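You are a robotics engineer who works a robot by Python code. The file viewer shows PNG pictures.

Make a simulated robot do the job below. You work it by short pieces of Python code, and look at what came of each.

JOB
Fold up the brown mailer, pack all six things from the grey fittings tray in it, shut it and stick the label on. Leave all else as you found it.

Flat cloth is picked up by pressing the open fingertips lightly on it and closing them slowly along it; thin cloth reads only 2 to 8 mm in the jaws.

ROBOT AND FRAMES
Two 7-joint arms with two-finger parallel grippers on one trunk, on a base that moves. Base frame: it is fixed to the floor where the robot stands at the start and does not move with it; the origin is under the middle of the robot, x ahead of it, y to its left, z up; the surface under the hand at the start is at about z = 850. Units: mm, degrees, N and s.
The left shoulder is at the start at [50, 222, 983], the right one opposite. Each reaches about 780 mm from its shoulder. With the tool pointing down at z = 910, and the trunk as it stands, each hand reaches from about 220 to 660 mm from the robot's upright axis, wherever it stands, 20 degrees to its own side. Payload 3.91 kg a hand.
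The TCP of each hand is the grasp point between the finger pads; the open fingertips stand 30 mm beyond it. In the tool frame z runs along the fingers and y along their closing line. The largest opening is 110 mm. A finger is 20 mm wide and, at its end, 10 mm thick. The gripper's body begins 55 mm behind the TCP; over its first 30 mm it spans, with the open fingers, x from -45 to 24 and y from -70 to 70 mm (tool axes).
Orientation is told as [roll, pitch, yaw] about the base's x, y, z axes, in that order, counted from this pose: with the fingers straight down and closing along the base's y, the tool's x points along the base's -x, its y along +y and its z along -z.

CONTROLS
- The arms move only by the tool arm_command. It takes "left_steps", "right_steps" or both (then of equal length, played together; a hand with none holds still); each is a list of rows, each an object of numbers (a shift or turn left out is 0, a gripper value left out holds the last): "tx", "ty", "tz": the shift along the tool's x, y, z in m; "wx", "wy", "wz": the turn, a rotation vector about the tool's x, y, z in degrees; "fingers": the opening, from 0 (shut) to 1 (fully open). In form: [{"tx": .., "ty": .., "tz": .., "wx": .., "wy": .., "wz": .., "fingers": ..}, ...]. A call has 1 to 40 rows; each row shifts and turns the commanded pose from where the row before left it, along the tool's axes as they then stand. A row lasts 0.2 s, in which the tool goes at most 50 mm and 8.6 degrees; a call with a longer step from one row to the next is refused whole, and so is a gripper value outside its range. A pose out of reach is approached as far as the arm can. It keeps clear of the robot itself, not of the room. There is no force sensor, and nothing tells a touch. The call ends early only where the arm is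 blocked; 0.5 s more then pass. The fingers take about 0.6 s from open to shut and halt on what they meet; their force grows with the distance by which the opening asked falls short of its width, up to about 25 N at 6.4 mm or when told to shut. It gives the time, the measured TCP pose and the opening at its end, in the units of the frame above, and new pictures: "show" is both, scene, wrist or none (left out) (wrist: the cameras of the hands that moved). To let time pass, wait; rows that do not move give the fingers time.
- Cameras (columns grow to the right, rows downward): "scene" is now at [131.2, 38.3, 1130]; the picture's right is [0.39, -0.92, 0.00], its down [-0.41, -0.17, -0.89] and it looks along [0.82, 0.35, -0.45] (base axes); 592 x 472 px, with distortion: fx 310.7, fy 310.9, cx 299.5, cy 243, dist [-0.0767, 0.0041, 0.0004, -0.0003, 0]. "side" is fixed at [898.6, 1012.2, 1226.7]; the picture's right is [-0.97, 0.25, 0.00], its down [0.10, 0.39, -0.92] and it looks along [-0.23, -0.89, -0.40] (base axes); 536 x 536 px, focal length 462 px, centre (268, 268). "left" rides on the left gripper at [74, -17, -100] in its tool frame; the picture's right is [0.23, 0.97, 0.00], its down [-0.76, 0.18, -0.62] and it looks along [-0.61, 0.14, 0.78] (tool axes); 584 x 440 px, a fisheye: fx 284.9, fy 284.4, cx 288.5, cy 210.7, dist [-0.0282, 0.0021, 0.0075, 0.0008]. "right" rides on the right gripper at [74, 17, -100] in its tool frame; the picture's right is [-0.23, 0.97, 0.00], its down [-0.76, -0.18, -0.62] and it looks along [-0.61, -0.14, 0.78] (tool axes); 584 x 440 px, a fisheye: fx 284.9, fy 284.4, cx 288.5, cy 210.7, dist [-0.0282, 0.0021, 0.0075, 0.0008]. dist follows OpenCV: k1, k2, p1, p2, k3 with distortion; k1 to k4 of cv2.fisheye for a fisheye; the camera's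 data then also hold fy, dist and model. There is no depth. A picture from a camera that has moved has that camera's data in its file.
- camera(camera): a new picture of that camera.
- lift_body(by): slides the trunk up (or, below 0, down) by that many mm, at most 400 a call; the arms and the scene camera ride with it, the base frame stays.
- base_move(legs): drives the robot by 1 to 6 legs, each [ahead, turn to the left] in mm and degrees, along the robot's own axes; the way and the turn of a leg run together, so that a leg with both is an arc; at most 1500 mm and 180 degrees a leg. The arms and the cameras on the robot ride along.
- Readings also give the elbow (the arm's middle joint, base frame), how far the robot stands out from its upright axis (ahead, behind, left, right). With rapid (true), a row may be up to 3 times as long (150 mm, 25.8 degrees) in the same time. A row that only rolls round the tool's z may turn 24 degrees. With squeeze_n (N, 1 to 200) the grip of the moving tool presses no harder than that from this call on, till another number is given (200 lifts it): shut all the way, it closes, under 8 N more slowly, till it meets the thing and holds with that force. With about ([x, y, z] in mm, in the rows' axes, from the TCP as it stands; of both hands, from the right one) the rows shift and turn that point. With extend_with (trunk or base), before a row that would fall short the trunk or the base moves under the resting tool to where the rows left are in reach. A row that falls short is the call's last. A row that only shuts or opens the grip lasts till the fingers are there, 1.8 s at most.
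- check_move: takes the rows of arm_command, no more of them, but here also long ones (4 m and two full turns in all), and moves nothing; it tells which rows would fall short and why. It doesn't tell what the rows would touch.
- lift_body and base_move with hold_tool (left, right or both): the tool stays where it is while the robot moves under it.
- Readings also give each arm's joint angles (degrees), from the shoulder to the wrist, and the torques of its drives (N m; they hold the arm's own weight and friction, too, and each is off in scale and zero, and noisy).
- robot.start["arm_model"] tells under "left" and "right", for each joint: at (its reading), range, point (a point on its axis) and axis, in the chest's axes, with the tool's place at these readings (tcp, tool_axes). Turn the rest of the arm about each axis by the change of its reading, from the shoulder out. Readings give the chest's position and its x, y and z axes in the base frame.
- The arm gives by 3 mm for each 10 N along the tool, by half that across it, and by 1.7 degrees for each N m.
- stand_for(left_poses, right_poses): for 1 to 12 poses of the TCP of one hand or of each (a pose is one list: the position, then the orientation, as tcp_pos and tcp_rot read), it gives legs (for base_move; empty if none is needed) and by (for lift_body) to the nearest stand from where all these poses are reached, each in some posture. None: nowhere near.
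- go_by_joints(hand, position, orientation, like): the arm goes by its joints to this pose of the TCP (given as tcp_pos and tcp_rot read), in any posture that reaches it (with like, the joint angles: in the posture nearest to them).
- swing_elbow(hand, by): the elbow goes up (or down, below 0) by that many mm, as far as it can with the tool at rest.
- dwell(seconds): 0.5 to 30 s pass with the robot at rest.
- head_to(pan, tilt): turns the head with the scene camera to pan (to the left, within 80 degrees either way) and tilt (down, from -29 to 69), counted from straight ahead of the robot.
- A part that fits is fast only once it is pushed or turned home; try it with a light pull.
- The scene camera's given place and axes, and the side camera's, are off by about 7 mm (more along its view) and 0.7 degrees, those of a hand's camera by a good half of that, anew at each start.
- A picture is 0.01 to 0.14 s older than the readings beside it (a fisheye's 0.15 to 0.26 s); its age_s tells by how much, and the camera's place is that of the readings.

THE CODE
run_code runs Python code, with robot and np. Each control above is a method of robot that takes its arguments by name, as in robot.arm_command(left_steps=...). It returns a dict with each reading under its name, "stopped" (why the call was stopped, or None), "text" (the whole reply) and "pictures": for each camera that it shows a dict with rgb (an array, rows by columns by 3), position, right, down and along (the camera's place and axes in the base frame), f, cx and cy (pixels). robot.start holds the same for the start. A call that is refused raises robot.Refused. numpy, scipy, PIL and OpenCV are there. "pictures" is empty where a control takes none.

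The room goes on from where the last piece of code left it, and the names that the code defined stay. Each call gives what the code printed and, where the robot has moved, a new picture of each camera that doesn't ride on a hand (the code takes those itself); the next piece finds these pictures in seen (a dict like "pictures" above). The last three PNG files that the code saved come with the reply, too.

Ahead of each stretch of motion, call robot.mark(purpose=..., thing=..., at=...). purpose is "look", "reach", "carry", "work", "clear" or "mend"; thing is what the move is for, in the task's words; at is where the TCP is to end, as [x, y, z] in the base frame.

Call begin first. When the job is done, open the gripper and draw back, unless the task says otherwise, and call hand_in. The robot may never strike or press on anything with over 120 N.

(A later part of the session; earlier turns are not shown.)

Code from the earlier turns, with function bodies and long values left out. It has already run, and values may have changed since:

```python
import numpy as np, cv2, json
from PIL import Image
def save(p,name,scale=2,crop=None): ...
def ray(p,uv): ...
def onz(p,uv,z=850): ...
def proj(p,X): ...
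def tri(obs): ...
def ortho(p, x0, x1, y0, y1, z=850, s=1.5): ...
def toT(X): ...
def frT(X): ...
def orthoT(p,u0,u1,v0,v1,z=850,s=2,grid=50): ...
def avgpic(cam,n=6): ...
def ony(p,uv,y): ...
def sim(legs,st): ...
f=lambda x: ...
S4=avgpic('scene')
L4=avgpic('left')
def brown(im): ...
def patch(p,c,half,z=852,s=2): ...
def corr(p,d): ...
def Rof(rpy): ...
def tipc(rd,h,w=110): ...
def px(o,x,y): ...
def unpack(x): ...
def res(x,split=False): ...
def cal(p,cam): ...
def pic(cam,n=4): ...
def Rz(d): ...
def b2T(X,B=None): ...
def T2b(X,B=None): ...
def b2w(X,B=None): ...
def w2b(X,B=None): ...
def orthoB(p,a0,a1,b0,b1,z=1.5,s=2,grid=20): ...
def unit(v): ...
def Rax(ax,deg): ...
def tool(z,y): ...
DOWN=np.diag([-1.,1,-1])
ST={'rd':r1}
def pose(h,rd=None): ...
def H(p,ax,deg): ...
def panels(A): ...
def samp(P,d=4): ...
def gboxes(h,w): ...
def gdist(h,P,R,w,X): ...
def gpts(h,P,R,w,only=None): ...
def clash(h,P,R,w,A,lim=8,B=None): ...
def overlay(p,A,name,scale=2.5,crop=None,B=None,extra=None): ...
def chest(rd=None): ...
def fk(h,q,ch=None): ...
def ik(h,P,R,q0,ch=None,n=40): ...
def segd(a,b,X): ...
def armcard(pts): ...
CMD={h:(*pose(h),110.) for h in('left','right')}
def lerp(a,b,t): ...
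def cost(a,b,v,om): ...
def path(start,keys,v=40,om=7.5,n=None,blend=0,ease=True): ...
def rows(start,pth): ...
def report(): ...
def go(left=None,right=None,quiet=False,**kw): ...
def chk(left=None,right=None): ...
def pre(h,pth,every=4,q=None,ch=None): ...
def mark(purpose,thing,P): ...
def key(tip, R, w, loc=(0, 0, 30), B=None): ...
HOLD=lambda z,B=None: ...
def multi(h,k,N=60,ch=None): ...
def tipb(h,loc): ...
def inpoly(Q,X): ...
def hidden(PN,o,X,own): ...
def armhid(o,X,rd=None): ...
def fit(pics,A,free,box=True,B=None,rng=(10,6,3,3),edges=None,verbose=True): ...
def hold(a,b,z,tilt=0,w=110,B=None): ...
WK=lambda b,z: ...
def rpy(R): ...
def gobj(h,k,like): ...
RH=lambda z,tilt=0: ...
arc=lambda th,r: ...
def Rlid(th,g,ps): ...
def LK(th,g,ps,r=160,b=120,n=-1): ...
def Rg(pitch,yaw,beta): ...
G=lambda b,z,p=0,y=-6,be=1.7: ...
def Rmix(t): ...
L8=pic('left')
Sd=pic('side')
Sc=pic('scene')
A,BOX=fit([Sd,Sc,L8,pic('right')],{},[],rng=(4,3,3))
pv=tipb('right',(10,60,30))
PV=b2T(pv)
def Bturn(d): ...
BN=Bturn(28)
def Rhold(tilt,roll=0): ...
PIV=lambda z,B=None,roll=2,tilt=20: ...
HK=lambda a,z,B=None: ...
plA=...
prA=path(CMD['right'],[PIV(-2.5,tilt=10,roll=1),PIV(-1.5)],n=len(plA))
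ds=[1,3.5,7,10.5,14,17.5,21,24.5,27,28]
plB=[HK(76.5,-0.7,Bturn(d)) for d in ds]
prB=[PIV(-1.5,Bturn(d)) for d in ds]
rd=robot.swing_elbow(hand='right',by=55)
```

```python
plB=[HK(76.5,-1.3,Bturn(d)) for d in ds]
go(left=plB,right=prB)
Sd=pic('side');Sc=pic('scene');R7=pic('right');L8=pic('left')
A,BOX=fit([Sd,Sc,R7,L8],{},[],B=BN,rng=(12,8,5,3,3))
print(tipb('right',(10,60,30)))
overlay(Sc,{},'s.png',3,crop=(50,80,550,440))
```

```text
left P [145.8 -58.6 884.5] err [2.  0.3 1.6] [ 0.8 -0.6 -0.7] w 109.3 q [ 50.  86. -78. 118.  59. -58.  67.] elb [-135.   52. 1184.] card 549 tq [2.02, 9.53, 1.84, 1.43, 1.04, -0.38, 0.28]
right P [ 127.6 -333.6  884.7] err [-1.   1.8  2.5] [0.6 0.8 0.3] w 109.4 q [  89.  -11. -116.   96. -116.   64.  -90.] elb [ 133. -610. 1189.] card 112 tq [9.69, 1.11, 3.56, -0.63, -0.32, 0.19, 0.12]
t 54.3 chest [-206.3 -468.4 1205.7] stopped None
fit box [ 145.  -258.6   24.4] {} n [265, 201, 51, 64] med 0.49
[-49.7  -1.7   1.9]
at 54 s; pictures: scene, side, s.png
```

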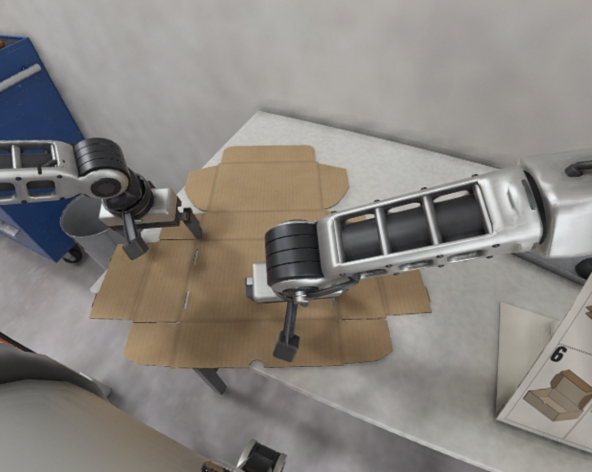

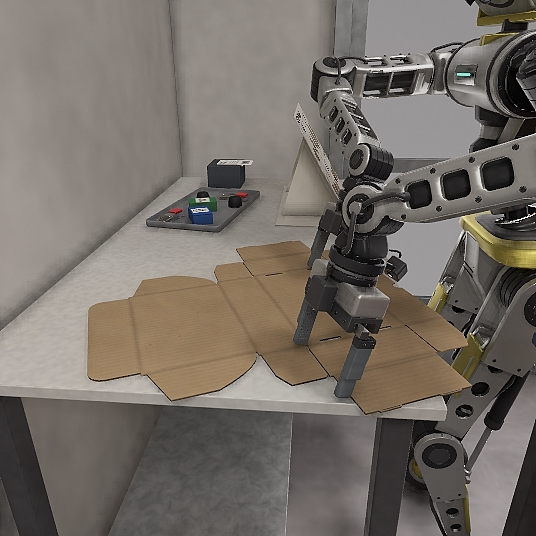

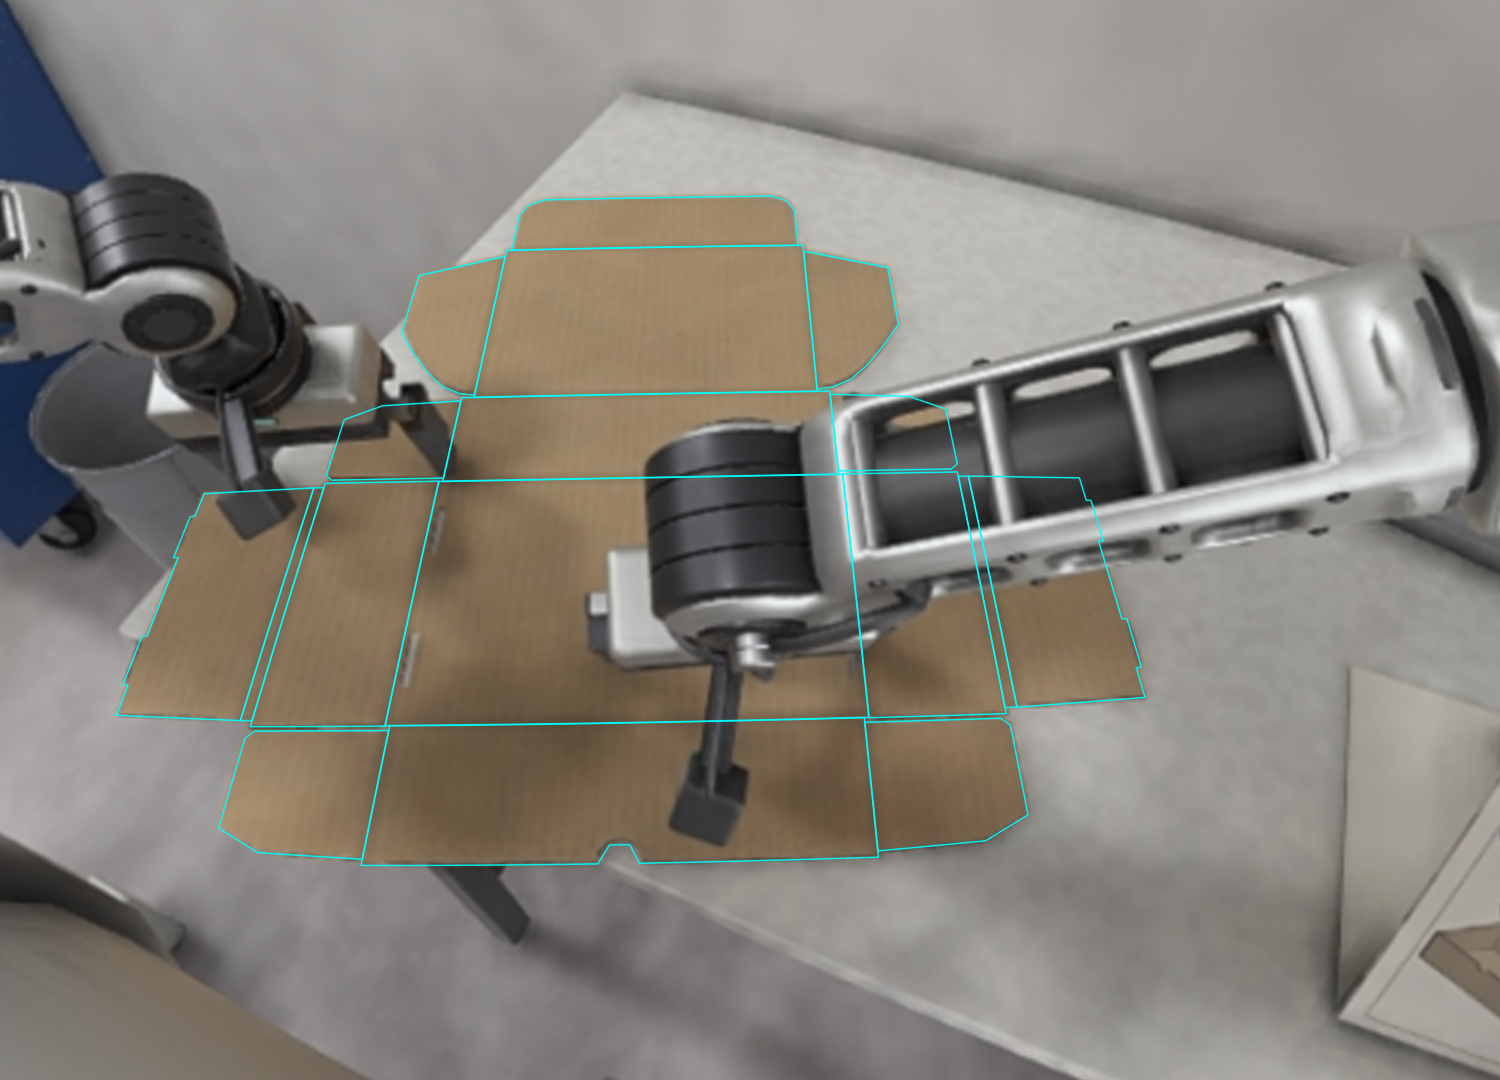

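```python
pv=tipb('right',(10,60,30)); pv[2]=0; PV=b2T(pv)
k=CMD['left']; kr=CMD['right']
def turnk(k,d,dz=0): return (PV+Rz(d)@(k[0]-PV)+[0,0,dz],Rz(d)@k[1],k[2])
plB=[turnk(k,d) for d in(0.3,2,3.8,4.6)]
prB=[(kr[0]+[0,0,-3],kr[1],110.)]*4
go(left=plB,right=prB)
Sd=pic('side');Sc=pic('scene');R7=pic('right');L8=pic('left')
A,BOX=fit([Sd,Sc,R7,L8],{},[],B=Bturn(4.3),rng=(12,8,5,3,3))
print(tipb('right',(10,60,30)),tipb('right',(10,-60,30)))
for n in('Wl','Il','F','B'): print(n,b2T(panels({})[n])[:,:2].round().tolist())
overlay(Sd,{},'s.png',3,crop=(0,200,536,460))
```

```text
left P [129.1 -56.1 884. ] err [ 3.3 -0.   1.1] [ 0.6 -0.4 -0.6] w 109.4 q [ 49.  89. -78. 120.  58. -57.  73.] elb [-143.   56. 1195.] card 549 tq [1.51, 9.09, 1.46, 2.13, 1.66, -0.43, 0.34]
right P [ 128.2 -334.3  884.2] err [-0.3  1.1  5. ] [1.2 0.8 0.5] w 109.6 q [  89.  -10. -116.   96. -117.   64.  -89.] elb [ 134. -612. 1189.] card 111 tq [8.41, 0.52, 1.65, -0.54, -0.17, 0.31, 0.08]
t 55.6 chest [-206.3 -468.4 1205.7] stopped None
fit box [ 141.8 -255.9   28.2] {} n [267, 197, 44, 44] med 0.27
[-48.   -2.9   2. ] [ -48.5 -122.9    3.2]
Wl [[225.0, -79.0], [221.0, -68.0], [221.0, -53.0], [228.0, -35.0], [239.0, -13.0], [251.0, 8.0], [308.0, 39.0], [357.0, -8.0]]
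Il [[-26.0, -110.0], [113.0, -35.0], [77.0, 26.0], [61.0, 18.0], [59.0, 20.0], [32.0, 6.0], [33.0, 3.0], [-14.0, -22.0], [-16.0, -20.0], [-43.0, -34.0], [-42.0, -37.0], [-57.0, -46.0]]
F [[129.0, -405.0], [10.0, -184.0], [-54.0, -219.0], [1.0, -320.0], [11.0, -321.0], [16.0, -329.0], [10.0, -338.0], [65.0, -440.0]]
B [[130.0, -408.0], [275.0, -330.0], [154.0, -104.0], [9.0, -182.0]]
at 56 s; pictures: scene, side, s.png
```

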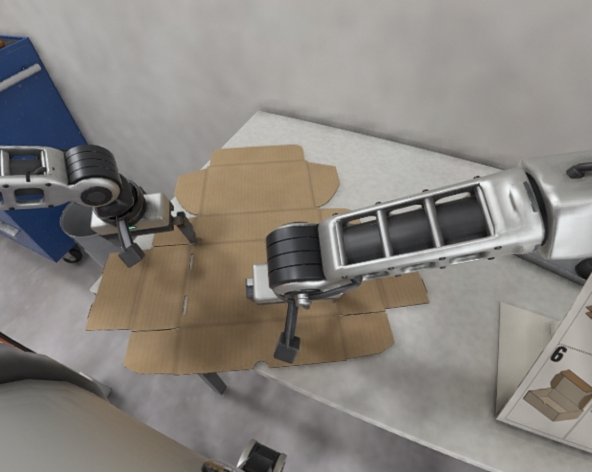

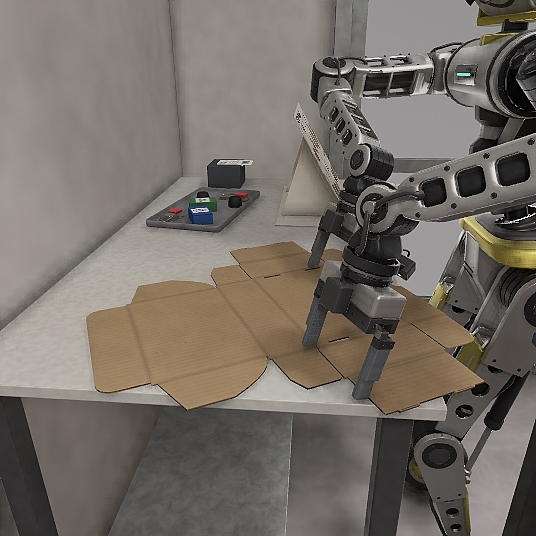

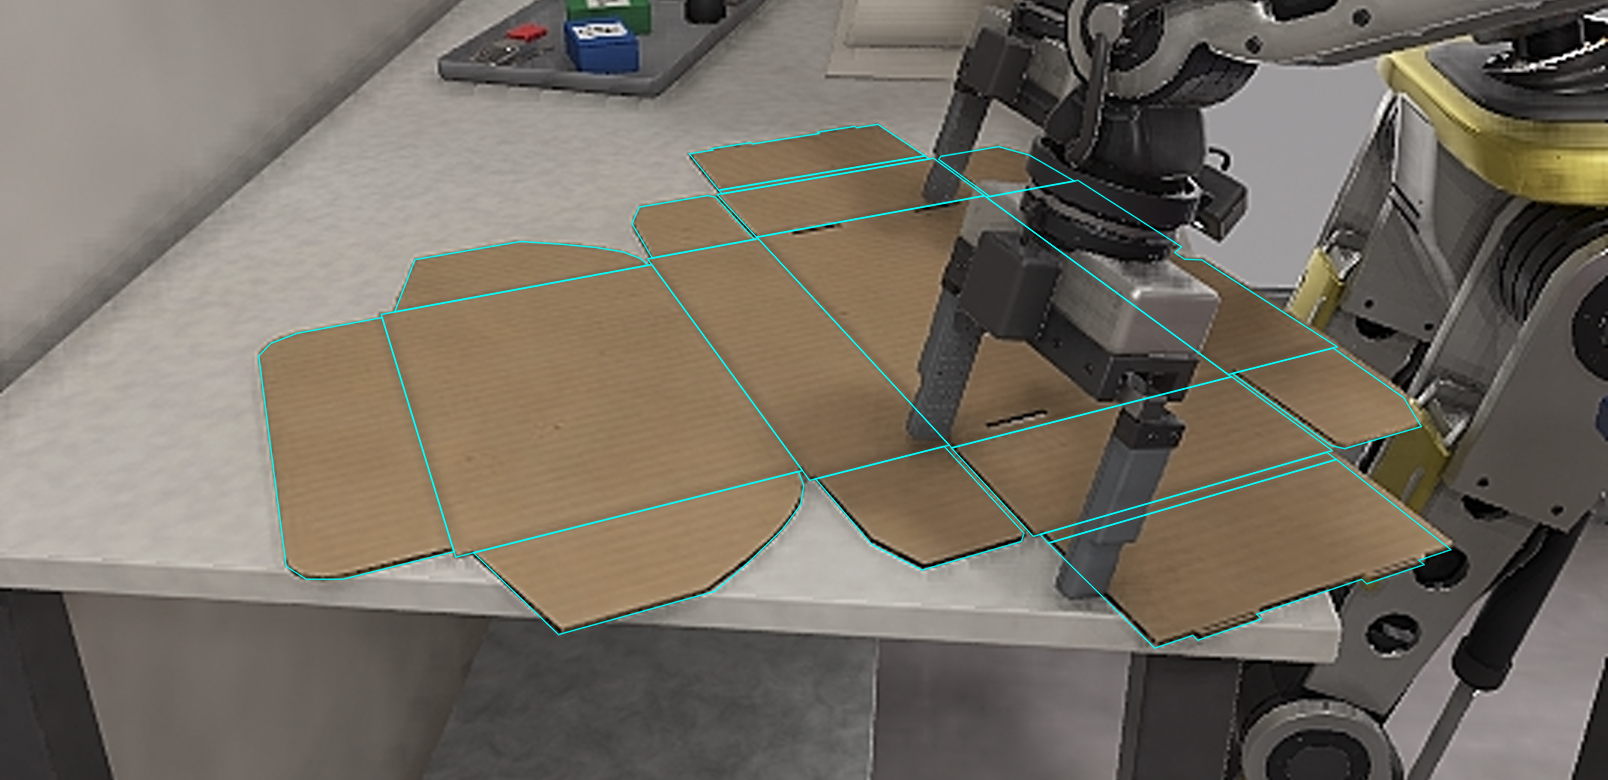

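```python
UW=lambda a,b,z,g=18,ps=30:key((a,b,z),Rlid(0,g,ps),110,(0,55,30))
k0=CMD['left']
k1=(k0[0]+[6,3,22],k0[1],110.)
appr=path(k0,[k1,UW(215,240,35,35,25),UW(258,205,-7),UW(264,192,-8)],blend=1,v=38,om=7)+[UW(269,178,-8),UW(272,170,-8)]
lift=[UW(272,170,2),UW(271,168,13),UW(270,160,19,16),UW(268,144,22,14)]
sw=[LK(8,12,29,180,126),LK(16,9,27,178),LK(30,6,20,175),LK(45,4,10,175),LK(60,2,0,175)]
sw2=[LK(75,0,-10,175),LK(90,0,-20,175),LK(105,0,-26,175),LK(120,0,-30,175)]
p1=lift+path(lift[-1],sw,v=30,om=6,ease=False)
p2=path(p1[-1],sw2,v=30,om=6)
pre('left',appr+p1+p2,3)
def tablegap(h,k):
    X=gpts(h,*k); q=np.c_[np.maximum(-X[:,0],0),np.maximum(X[:,1]-6,0),np.maximum(X[:,2]-850,0)]; return round(float(np.linalg.norm(q,axis=1).min()),1)
print([tablegap('left',k) for k in appr+p1])
print([clash('left',*k,{},5) for k in appr])
RH=lambda z,tilt=20:key((-48,-63,z),Rhold(tilt),110,(10,0,30))
for th,k in zip((8,16,30,45,60,75,90,105,120),sw+sw2): print(th,clash('left',*k,{'K':th},15),clash('right',*RH(2),{'K':th},25))
print(chk(left=appr+p1+p2))
```

```text
0 [130. -54. 899.] q [ 50.  90. -77. 121.  61. -59.  72.] e 0.0 elb [-148.   53. 1198.] card 549
3 [164. -16. 920.] q [ 51.  95. -77. 108.  91. -41.  49.] e 0.1 elb [-168.   53. 1215.] card 549
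6 [196.  22. 935.] q [ 55.  94. -82.  91. 134. -37.  14.] e 0.1 elb [-162.   53. 1208.] card 549
9 [231.  52. 937.] q [  9.  83. -34.  71. 162. -46.  -8.] e 0.1 elb [-141.   49. 1163.] card 549
12 [274.  44. 904.] q [  9.  59. -11.  57. 143. -54.  -8.] e 0.1 elb [-120.    8. 1053.] card 549
15 [291.  29. 914.] q [ 11.  57.  -8.  59. 136. -52.  -2.] e 0.0 elb [-114.    2. 1046.] card 549
18 [296.   6. 933.] q [  7.  54.  -2.  66. 133. -50.   1.] e 0.0 elb [-122.   -5. 1033.] card 549
21 [280. -23. 949.] q [  1.  43.  12.  73. 131. -54. -15.] e 0.0 elb [-141.  -38.  993.] card 549
24 [253. -35. 979.] q [  0.  39.  21.  75. 130. -67. -27.] e 0.0 elb [-144.  -52.  979.] card 549
27 [ 224.  -47. 1005.] q [ -0.  39.  26.  78. 128. -78. -36.] e 0.0 elb [-146.  -52.  979.] card 549
30 [ 191.  -62. 1024.] q [ -3.  40.  30.  84. 127. -85. -45.] e 0.0 elb [-158.  -46.  984.] card 549
33 [ 160.  -77. 1034.] q [ -9.  42.  33.  92. 125. -88. -52.] e 0.0 elb [-178.  -39.  991.] card 549
36 [ 121.  -98. 1038.] q [-18.  42.  40. 104. 121. -88. -60.] e 0.0 elb [-215.  -38.  999.] card 549
39 [  81. -121. 1029.] q [-29.  36.  49. 119. 114. -87. -69.] e 0.0 elb [-262.  -60.  996.] card 549
42 [  40. -144. 1005.] q [-36.  21.  54. 132. 105. -86. -85.] e 0.0 elb [-312. -125.  980.] card 549
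44 [  20. -155.  989.] q [-39.  12.  55. 136. 101. -86. -96.] e 0.0 elb [-333. -172.  974.] card 549
[14.9, 15.8, 19.1, 22.0, 26.2, 31.6, 37.8, 41.2, 43.3, 45.6, 38.4, 31.5, 23.7, 13.7, 8.1, 8.3, 8.0, 8.4, 11.3, 11.6, 15.0, 24.9, 32.1, 40.2, 49.1, 58.5, 67.0, 68.7, 71.5, 75.2, 79.4, 83.8]
[[], [], [], [], [], [], [], [], [], [], [], [], [], [], ['Wl/tip+:3']]
8 ['L/tip+:4', 'Wl/fin+:-8'] ['B/tip+:1', 'Sr/tip-:1']
16 ['L/tip+:1', 'Wl/fin+:-8'] ['B/tip+:1', 'Sr/tip-:1']
30 ['L/tip+:1', 'Wl/fin+:-6'] ['B/tip+:1', 'Sr/tip-:1']
45 ['L/tip+:2', 'Wl/fin+:-3'] ['B/tip+:1', 'Sr/tip-:1']
60 ['L/tip+:3', 'Wl/fin+:-1'] ['B/tip+:1', 'Sr/tip-:1']
75 ['L/tip+:2', 'Wl/tip+:1'] ['B/tip+:1', 'Sr/tip-:1']
90 ['L/tip+:1', 'Wl/tip+:1'] ['B/tip+:1', 'Sr/tip-:1']
105 ['L/tip+:1', 'Wl/fin+:1'] ['B/tip+:1', 'Sr/tip-:1']
120 ['L/tip+:1', 'Wl/fin+:1'] ['B/tip+:1', 'L/wrist:22', 'T/wrist:10', 'Sr/tip-:1']
every row is in reach
at 56 s; pictures: scene, side
```

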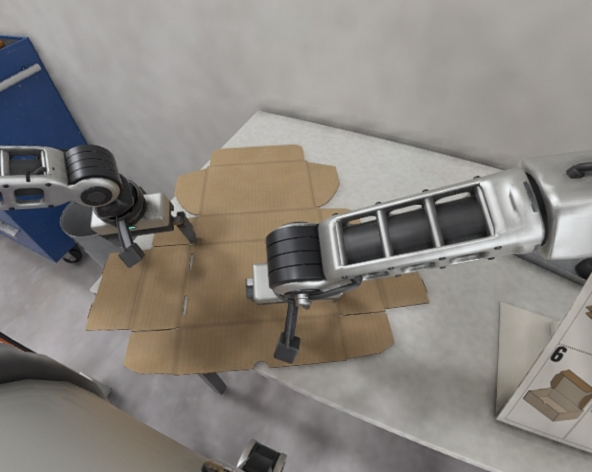

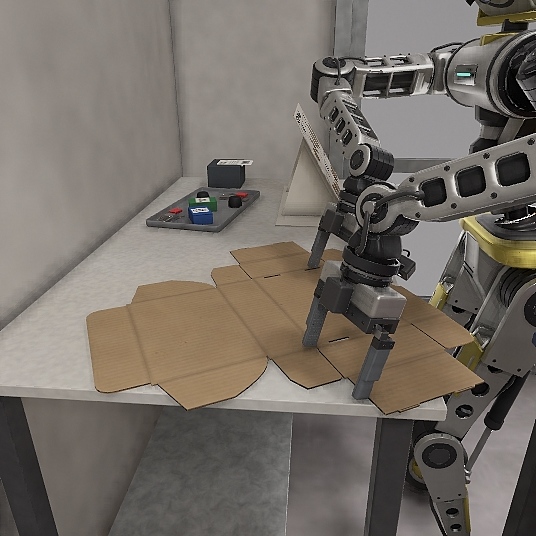

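```python
X,e=tri([(cal(S4,'scene'),(143/2.5,653/2.5)),(cal(L4,'left'),(1218/2.5,350/2.5))]); print(toT(X),e)
print(max(gpts('left',*k)[:,1].max() for k in appr))
if toT(X)[1]>330:
    mark('reach','brown mailer (lid wing)',appr[-1][0])
    go(left=appr,right=path(CMD['right'],[RH(-4)],n=4))
    L8=pic('left'); overlay(L8,{},'l.png',2)
```

```text
[ 210.1 1044.8   48.4] [array([-0.3,  0.1]), array([-0.2,  0.2])]
224.77165002353513
left P [292.1  27.7 902.9] err [ 0.9 -0.9 -0.7] [ 0.3  0.1 -0. ] w 109.9 q [ 15.  61. -22.  58. 150. -49.  -9.] elb [-109.   11. 1061.] card 549 tq [7.34, 17.19, 5.06, 2.24, 1.06, -0.08, -0.03]
right P [ 128.6 -334.3  883.7] err [-0.   0.3  6.1] [-0.1  0.3  0.1] w 109.6 q [  89.  -10. -116.   97. -116.   63.  -90.] elb [ 135. -616. 1188.] card 110 tq [7.38, 0.96, 1.51, -1.01, -0.23, -0.5, 0.04]
t 59.7 chest [-208.  -467.9 1203.2] stopped None
at 60 s; pictures: scene, side, l.png
```

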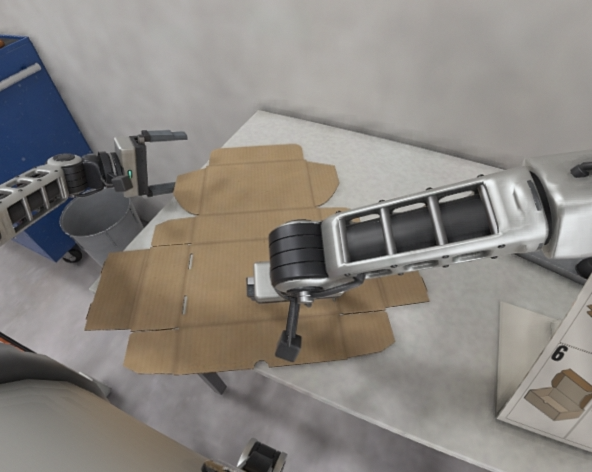

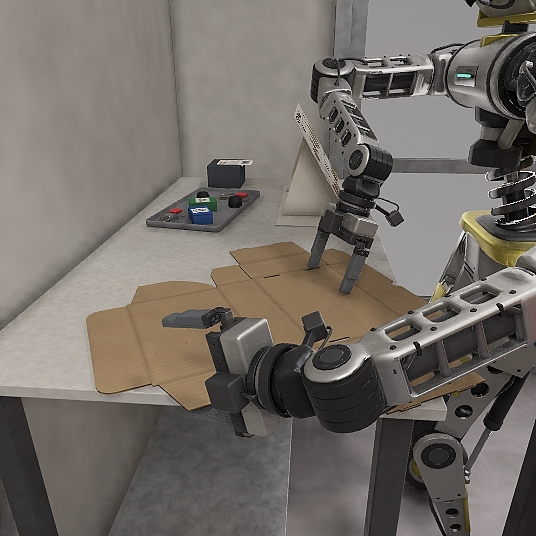

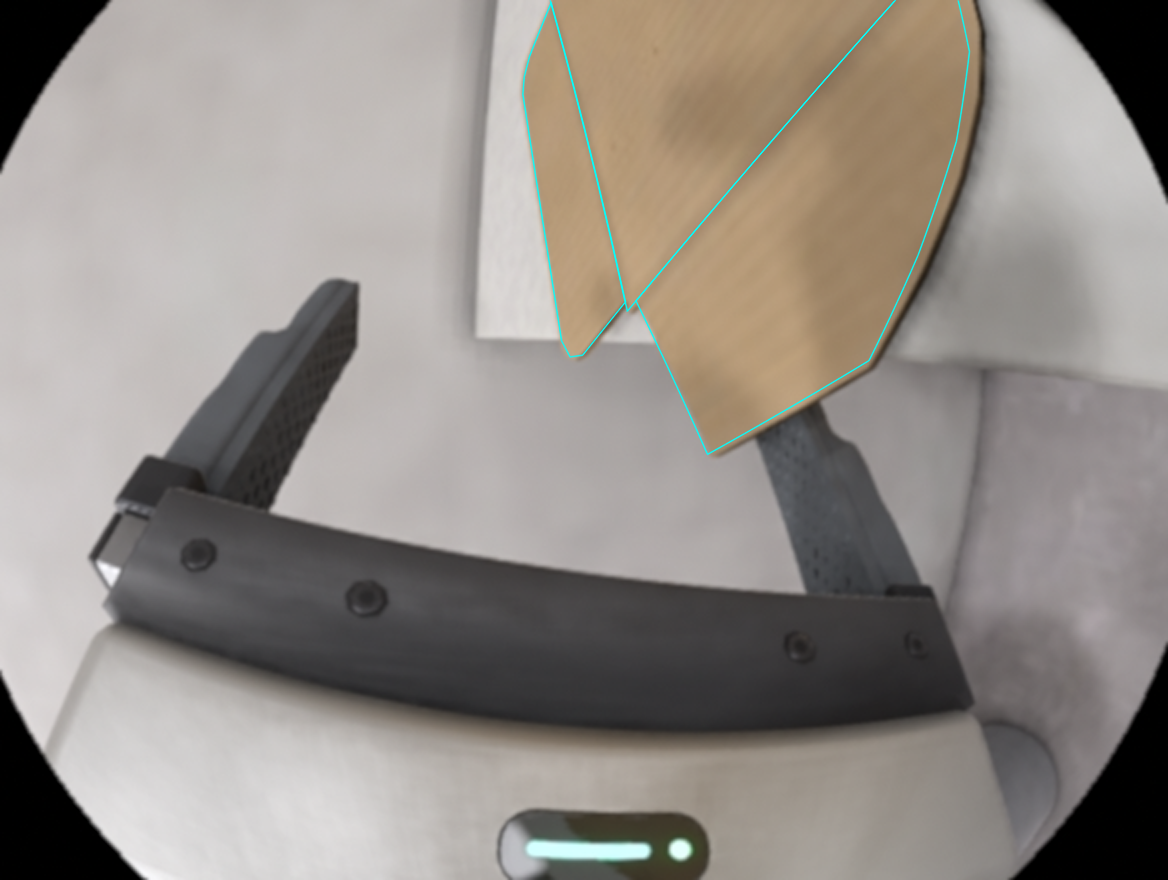

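```python
mark('work','brown mailer (back wall and lid)',sw2[-2][0])
go(left=p1)
Sd=pic('side');Sc=pic('scene');R7=pic('right');L8=pic('left')
A,B2=fit([Sd,Sc,R7,L8],{'K':55,'L':8,'Wl':3},['K','L','Wl','T'],rng=(12,8,5,3,3))
overlay(Sd,A,'s.png',3,crop=(0,100,536,460),B=B2);overlay(Sc,A,'c.png',2.5,B=B2)
```

```text
left P [ 180.   -68.9 1029.3] err [ 0.6 -1.2 -0.8] [ 0.2  0.1 -0.1] w 109.9 q [-11.  50.  24.  87. 138. -79. -54.] elb [-184.  -13. 1019.] card 549 tq [5.58, 15.32, 4.79, 3.77, 1.95, -0.14, -0.07]
right P [ 127.5 -332.2  884.3] err [-1.1  2.3  6.7] [-0.2  0.1 -0.4] w 109.7 q [  89.  -10. -116.   97. -117.   63.  -90.] elb [ 135. -616. 1188.] card 110 tq [6.6, 0.84, 1.57, -0.65, -0.19, -0.6, -0.09]
t 63.6 chest [-207.7 -467.7 1202.8] stopped None
fit box [ 143.2 -255.6   28.2] {'K': np.float64(55.8), 'L': np.float64(9.3), 'Wl': np.float64(-2.1), 'T': np.float64(-0.8)} n [167, 255, 40, 101] med 0.5
at 64 s; pictures: scene, side, s.png, c.png
```

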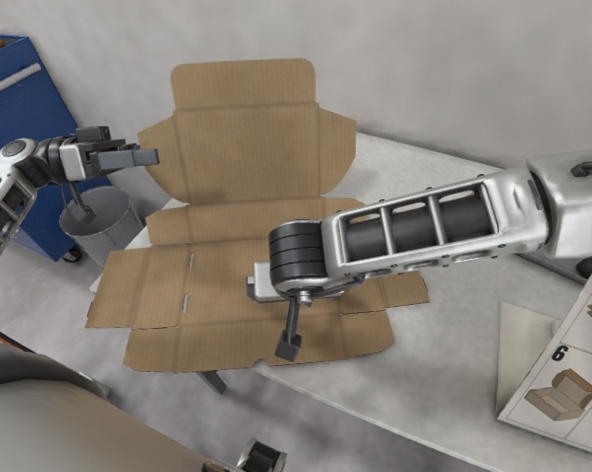

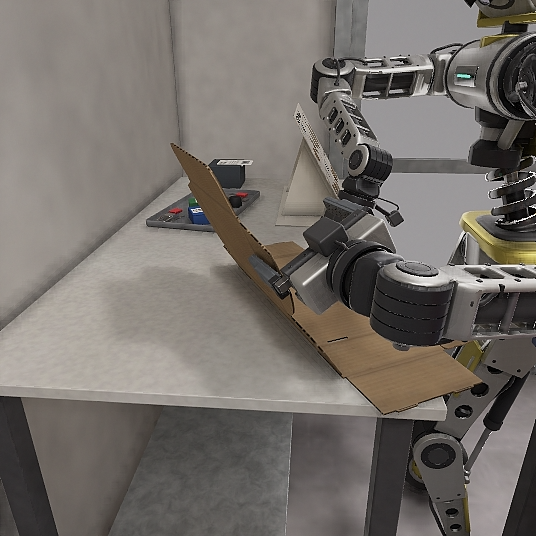

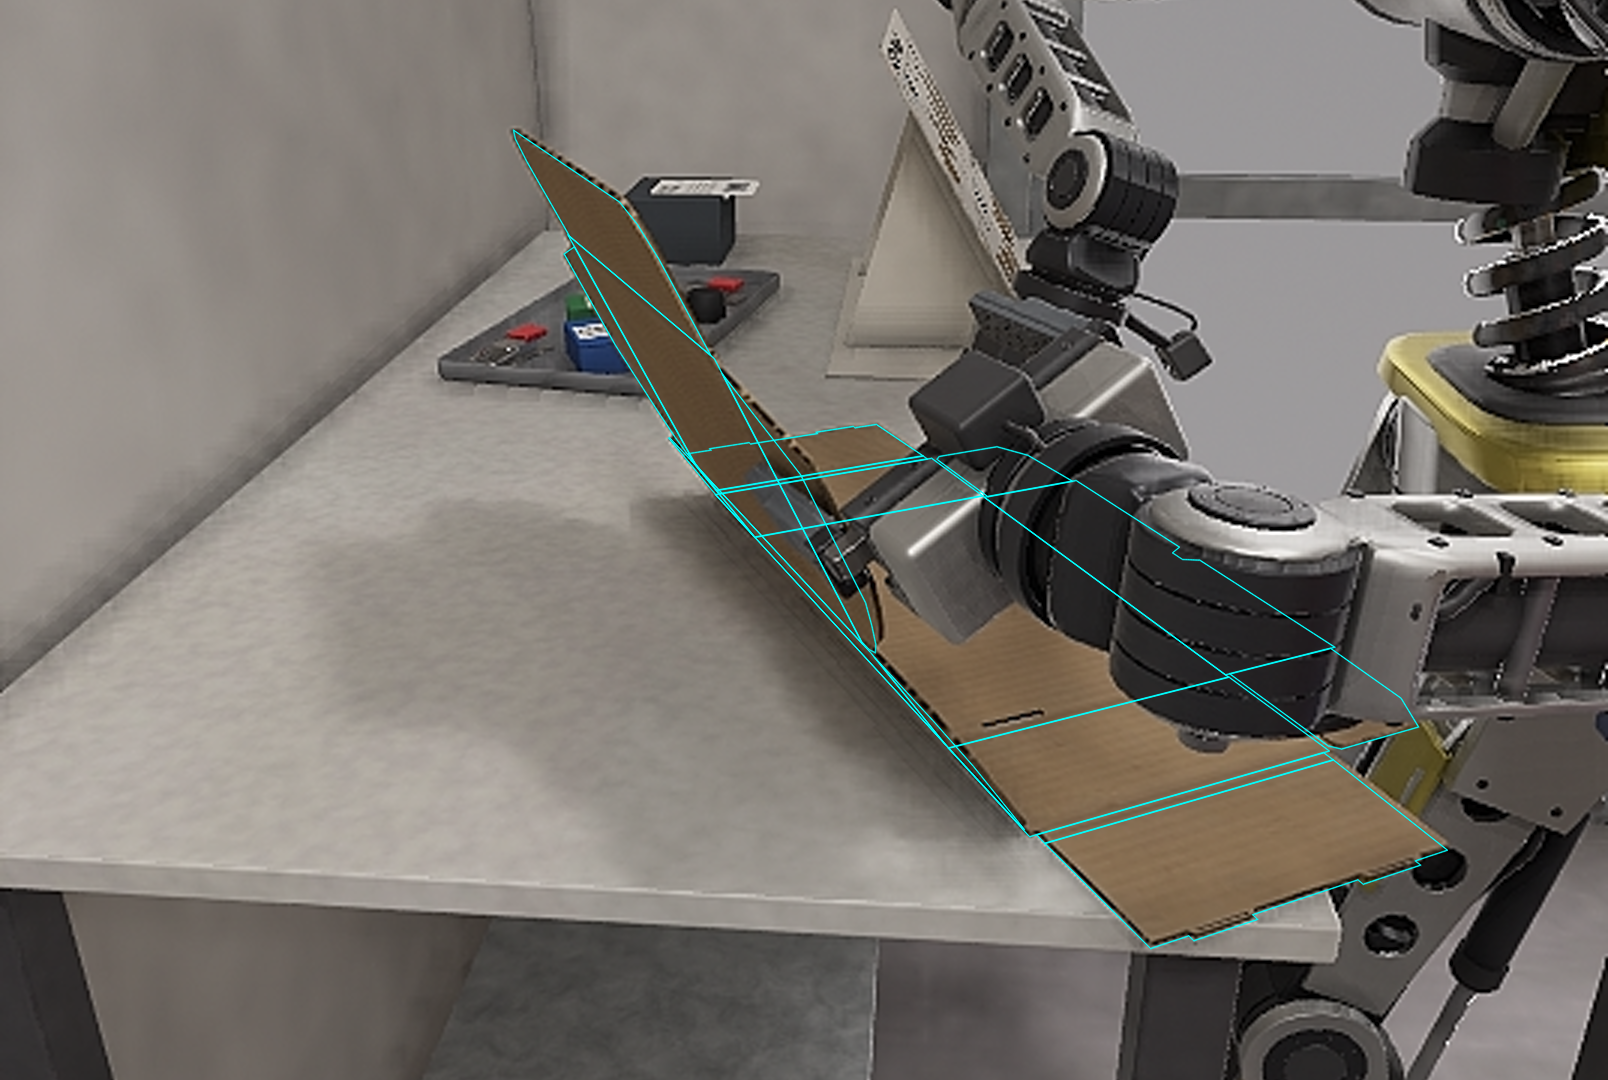

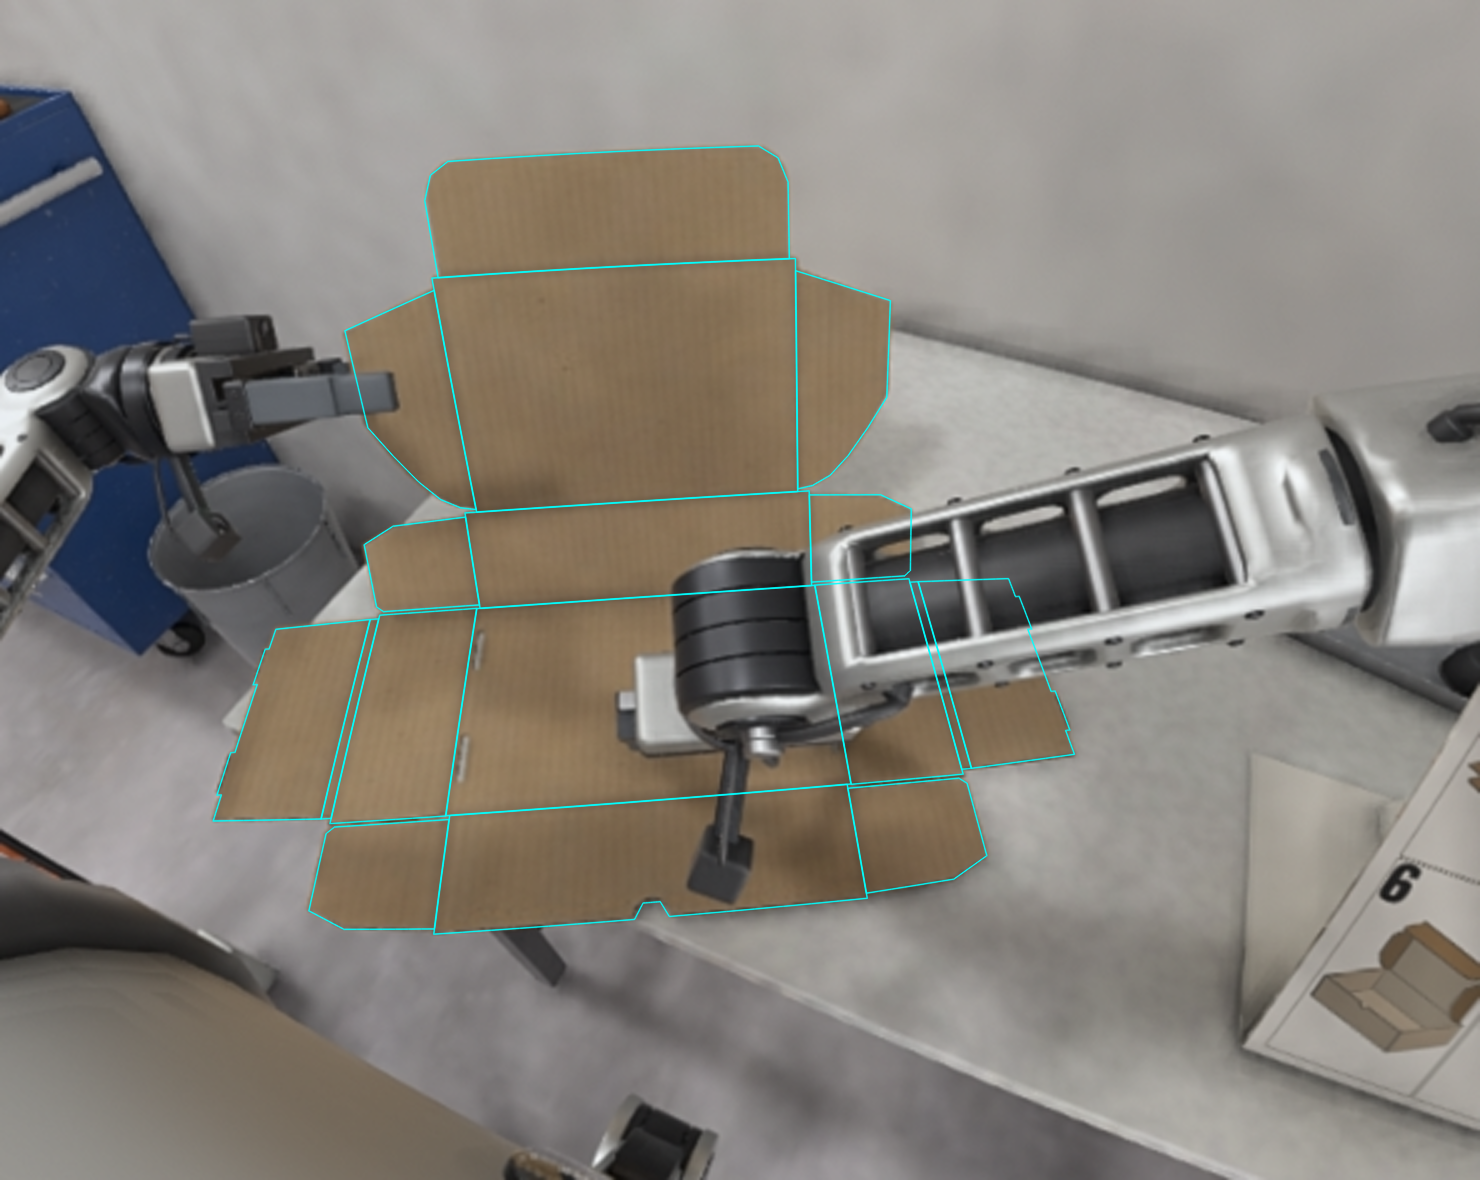

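```python
sw2=[LK(75,-3,-12,175),LK(90,-8,-22,175),LK(104,-12,-30,175),LK(116,-15,-35,175)]
p2=path(CMD['left'],sw2,v=30,om=6.5)
pr=path(CMD['right'],[RH(-4,29)],n=7)
back=path(p2[-1],[LK(104,-12,-30,175),LK(90,-10,-28,175),LK(80,-10,-26,175)],v=30,om=6.5)
pre('left',p2+back,3)
print(clash('right',*RH(2,29),{'K':112,'L':12},40),clash('left',*sw2[-1],{'K':110,'L':10},25))
print(chk(left=p2+back,right=pr))
go(left=p2,right=pr)
Sd=pic('side');Sc=pic('scene');R7=pic('right');L8=pic('left')
A,B2=fit([Sd,Sc,R7,L8],{'K':110,'L':11,'Wl':0},['K','L','Wl','T'],rng=(12,8,5,3,3))
overlay(Sd,A,'s.png',3,crop=(0,50,536,460),B=B2)
```

```text
0 [ 173.  -70. 1032.] q [-11.  50.  26.  88. 136. -81. -55.] e 0.0 elb [-184.  -13. 1017.] card 549
3 [ 132.  -88. 1040.] q [-19.  52.  33.  97. 131. -86. -63.] e 0.0 elb [-206.   -5. 1031.] card 549
6 [  86. -110. 1037.] q [-31.  50.  45. 112. 123. -87. -70.] e 0.0 elb [-246.   -8. 1041.] card 549
9 [  37. -136. 1016.] q [-40.  39.  54. 129. 110. -88. -78.] e 0.0 elb [-298.  -48. 1025.] card 549
12 [  52. -128. 1025.] q [-38.  43.  52. 124. 114. -88. -75.] e 0.0 elb [-281.  -31. 1032.] card 549
15 [ 103. -101. 1045.] q [-29.  58.  41. 107. 127. -87. -66.] e 0.0 elb [-223.   15. 1069.] card 549
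17 [ 129.  -87. 1049.] q [-20.  64.  30.  96. 133. -89. -64.] e 0.0 elb [-190.   27. 1084.] card 549
['B/tip+:1', 'F/tip+:30', 'Fr/tip-:33', 'Sr/tip-:1'] ['L/tip+:1', 'Wl/tip+:0']
every row is in reach
left P [  28.7 -142.4 1008.4] err [ 0.2 -2.  -2.7] [ 0.1 -0.   0.1] w 109.9 q [-40.  35.  55. 132. 106. -90. -80.] elb [-301.  -65. 1018.] card 549 tq [-0.28, 8.95, 3.27, 2.41, 1.15, 0.07, 0.0]
right P [ 123.5 -335.5  883.3] err [-0.8  1.3  6.2] [ 0.  -0.2 -0.1] w 109.7 q [  88.  -10. -119.  103. -131.   65.  -78.] elb [ 136. -614. 1187.] card 108 tq [6.43, 0.9, 1.34, -0.5, 0.38, -0.54, 0.04]
t 66.3 chest [-207.8 -467.7 1203.4] stopped None
fit box [ 142.8 -255.    28.5] {'K': np.float64(113.2), 'L': np.float64(6.9), 'Wl': np.float64(-2.5), 'T': np.float64(0.2)} n [243, 224, 57, 151] med 0.76
at 66 s; pictures: scene, side, s.png
```

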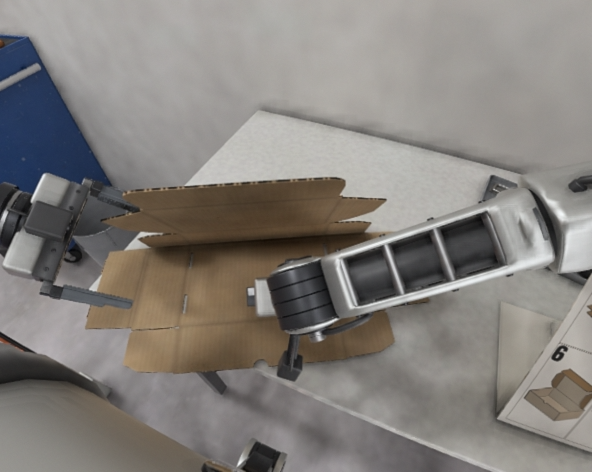

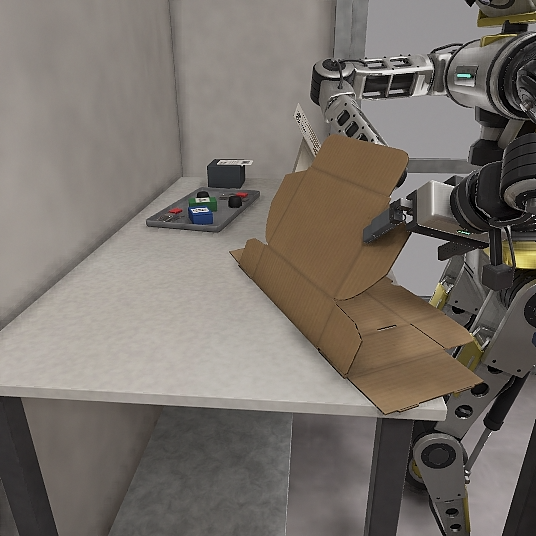

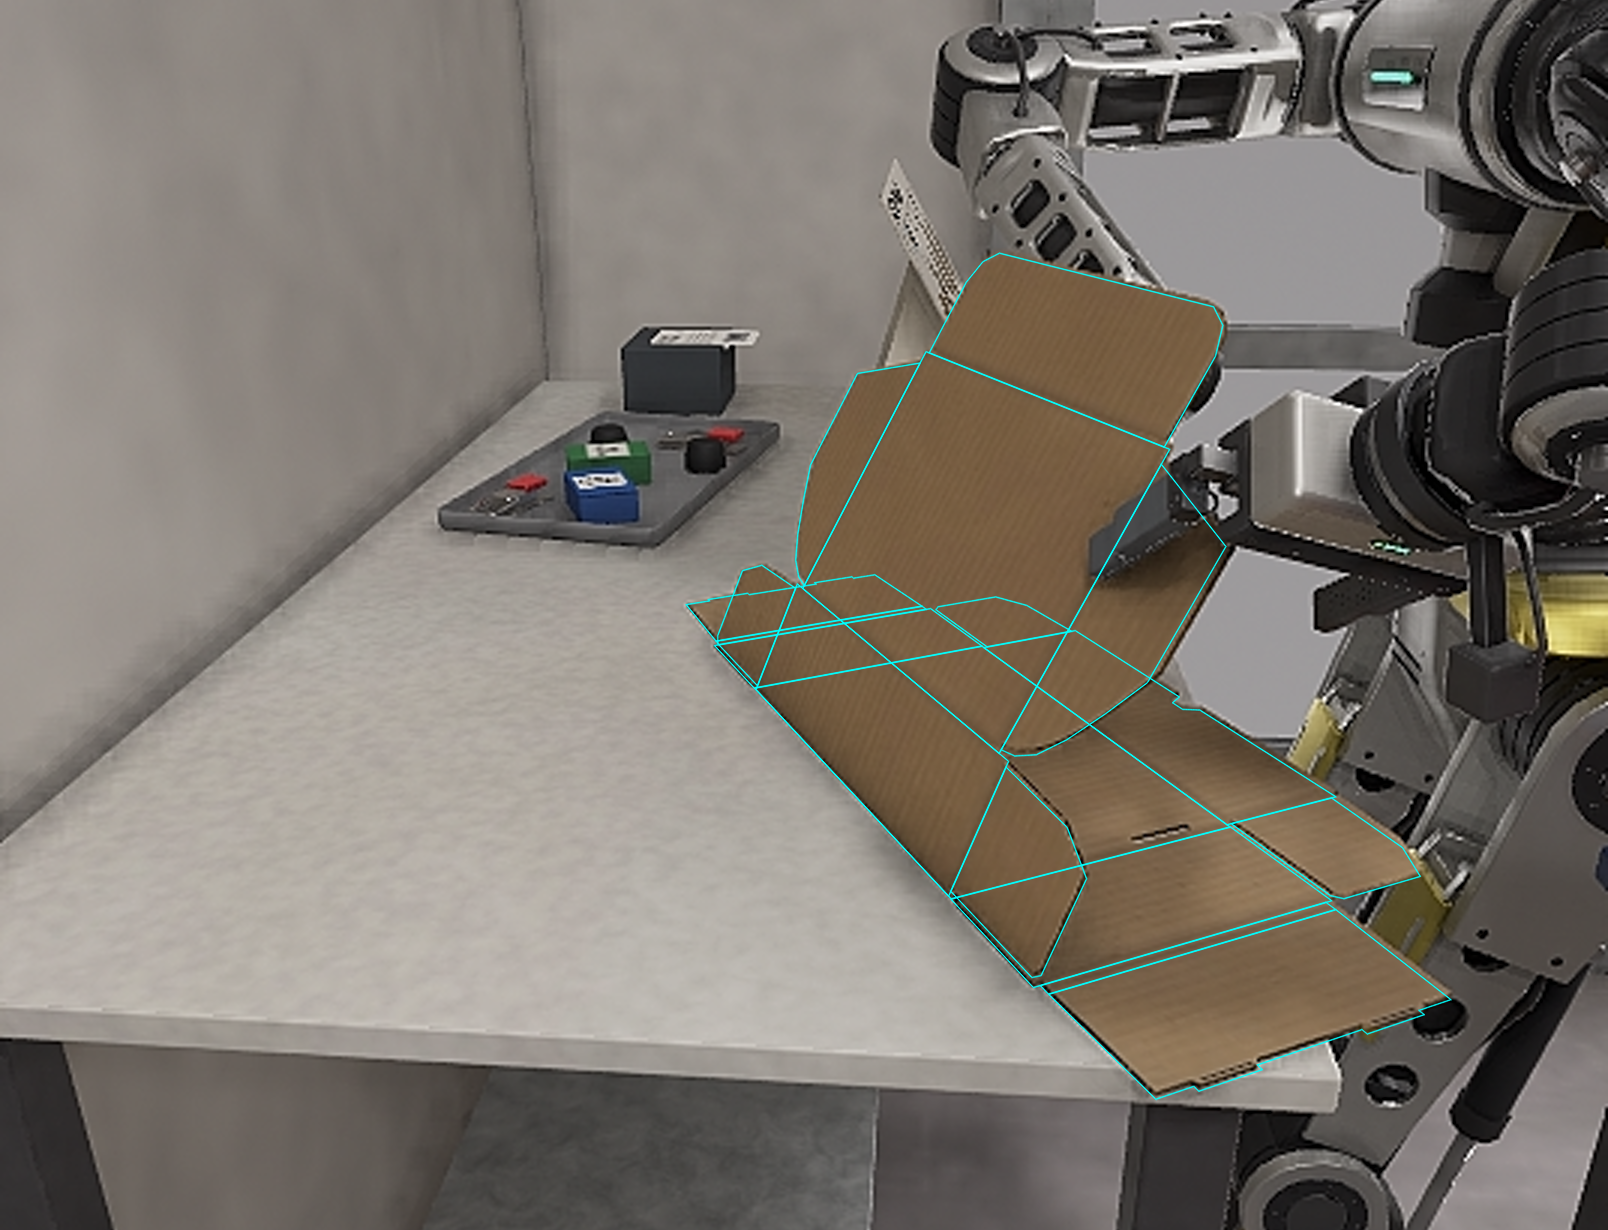

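```python
back=path(CMD['left'],[LK(104,-12,-30,175),LK(92,-10,-28,175),LK(83,-10,-26,175)],v=30,om=6.5)
go(left=back)
Sd=pic('side');Sc=pic('scene');R7=pic('right');L8=pic('left')
A,B2=fit([Sd,Sc,R7,L8],{'K':90,'L':0,'Wl':0},['K','L','Wl','T'],rng=(16,12,8,5,3,3))
overlay(Sd,A,'s.png',3,crop=(0,50,536,460),B=B2);overlay(L8,A,'l.png',2,B=B2)
```

```text
left P [ 118.2  -93.3 1045.8] err [-1.4 -1.6 -1.8] [ 0.1 -0.1  0. ] w 109.9 q [-22.  60.  34. 100. 129. -90. -64.] elb [-201.   17. 1066.] card 548 tq [4.36, 15.0, 4.73, 2.02, 1.28, -0.01, -0.03]
right P [ 123.5 -335.5  883.4] err [-0.8  1.3  6.3] [ 0.  -0.2 -0.1] w 109.7 q [  89.  -10. -119.  103. -131.   65.  -78.] elb [ 135. -616. 1186.] card 108 tq [6.05, 0.68, 1.26, -0.69, 0.35, -0.54, 0.03]
t 68.1 chest [-208.1 -469.4 1202.2] stopped None
fit box [ 142.9 -255.1   28.6] {'K': np.float64(82.9), 'L': np.float64(2.4), 'Wl': np.float64(-2.8), 'T': np.float64(0.7)} n [226, 256, 53, 122] med 0.53
at 68 s; pictures: scene, side, s.png, l.png
```

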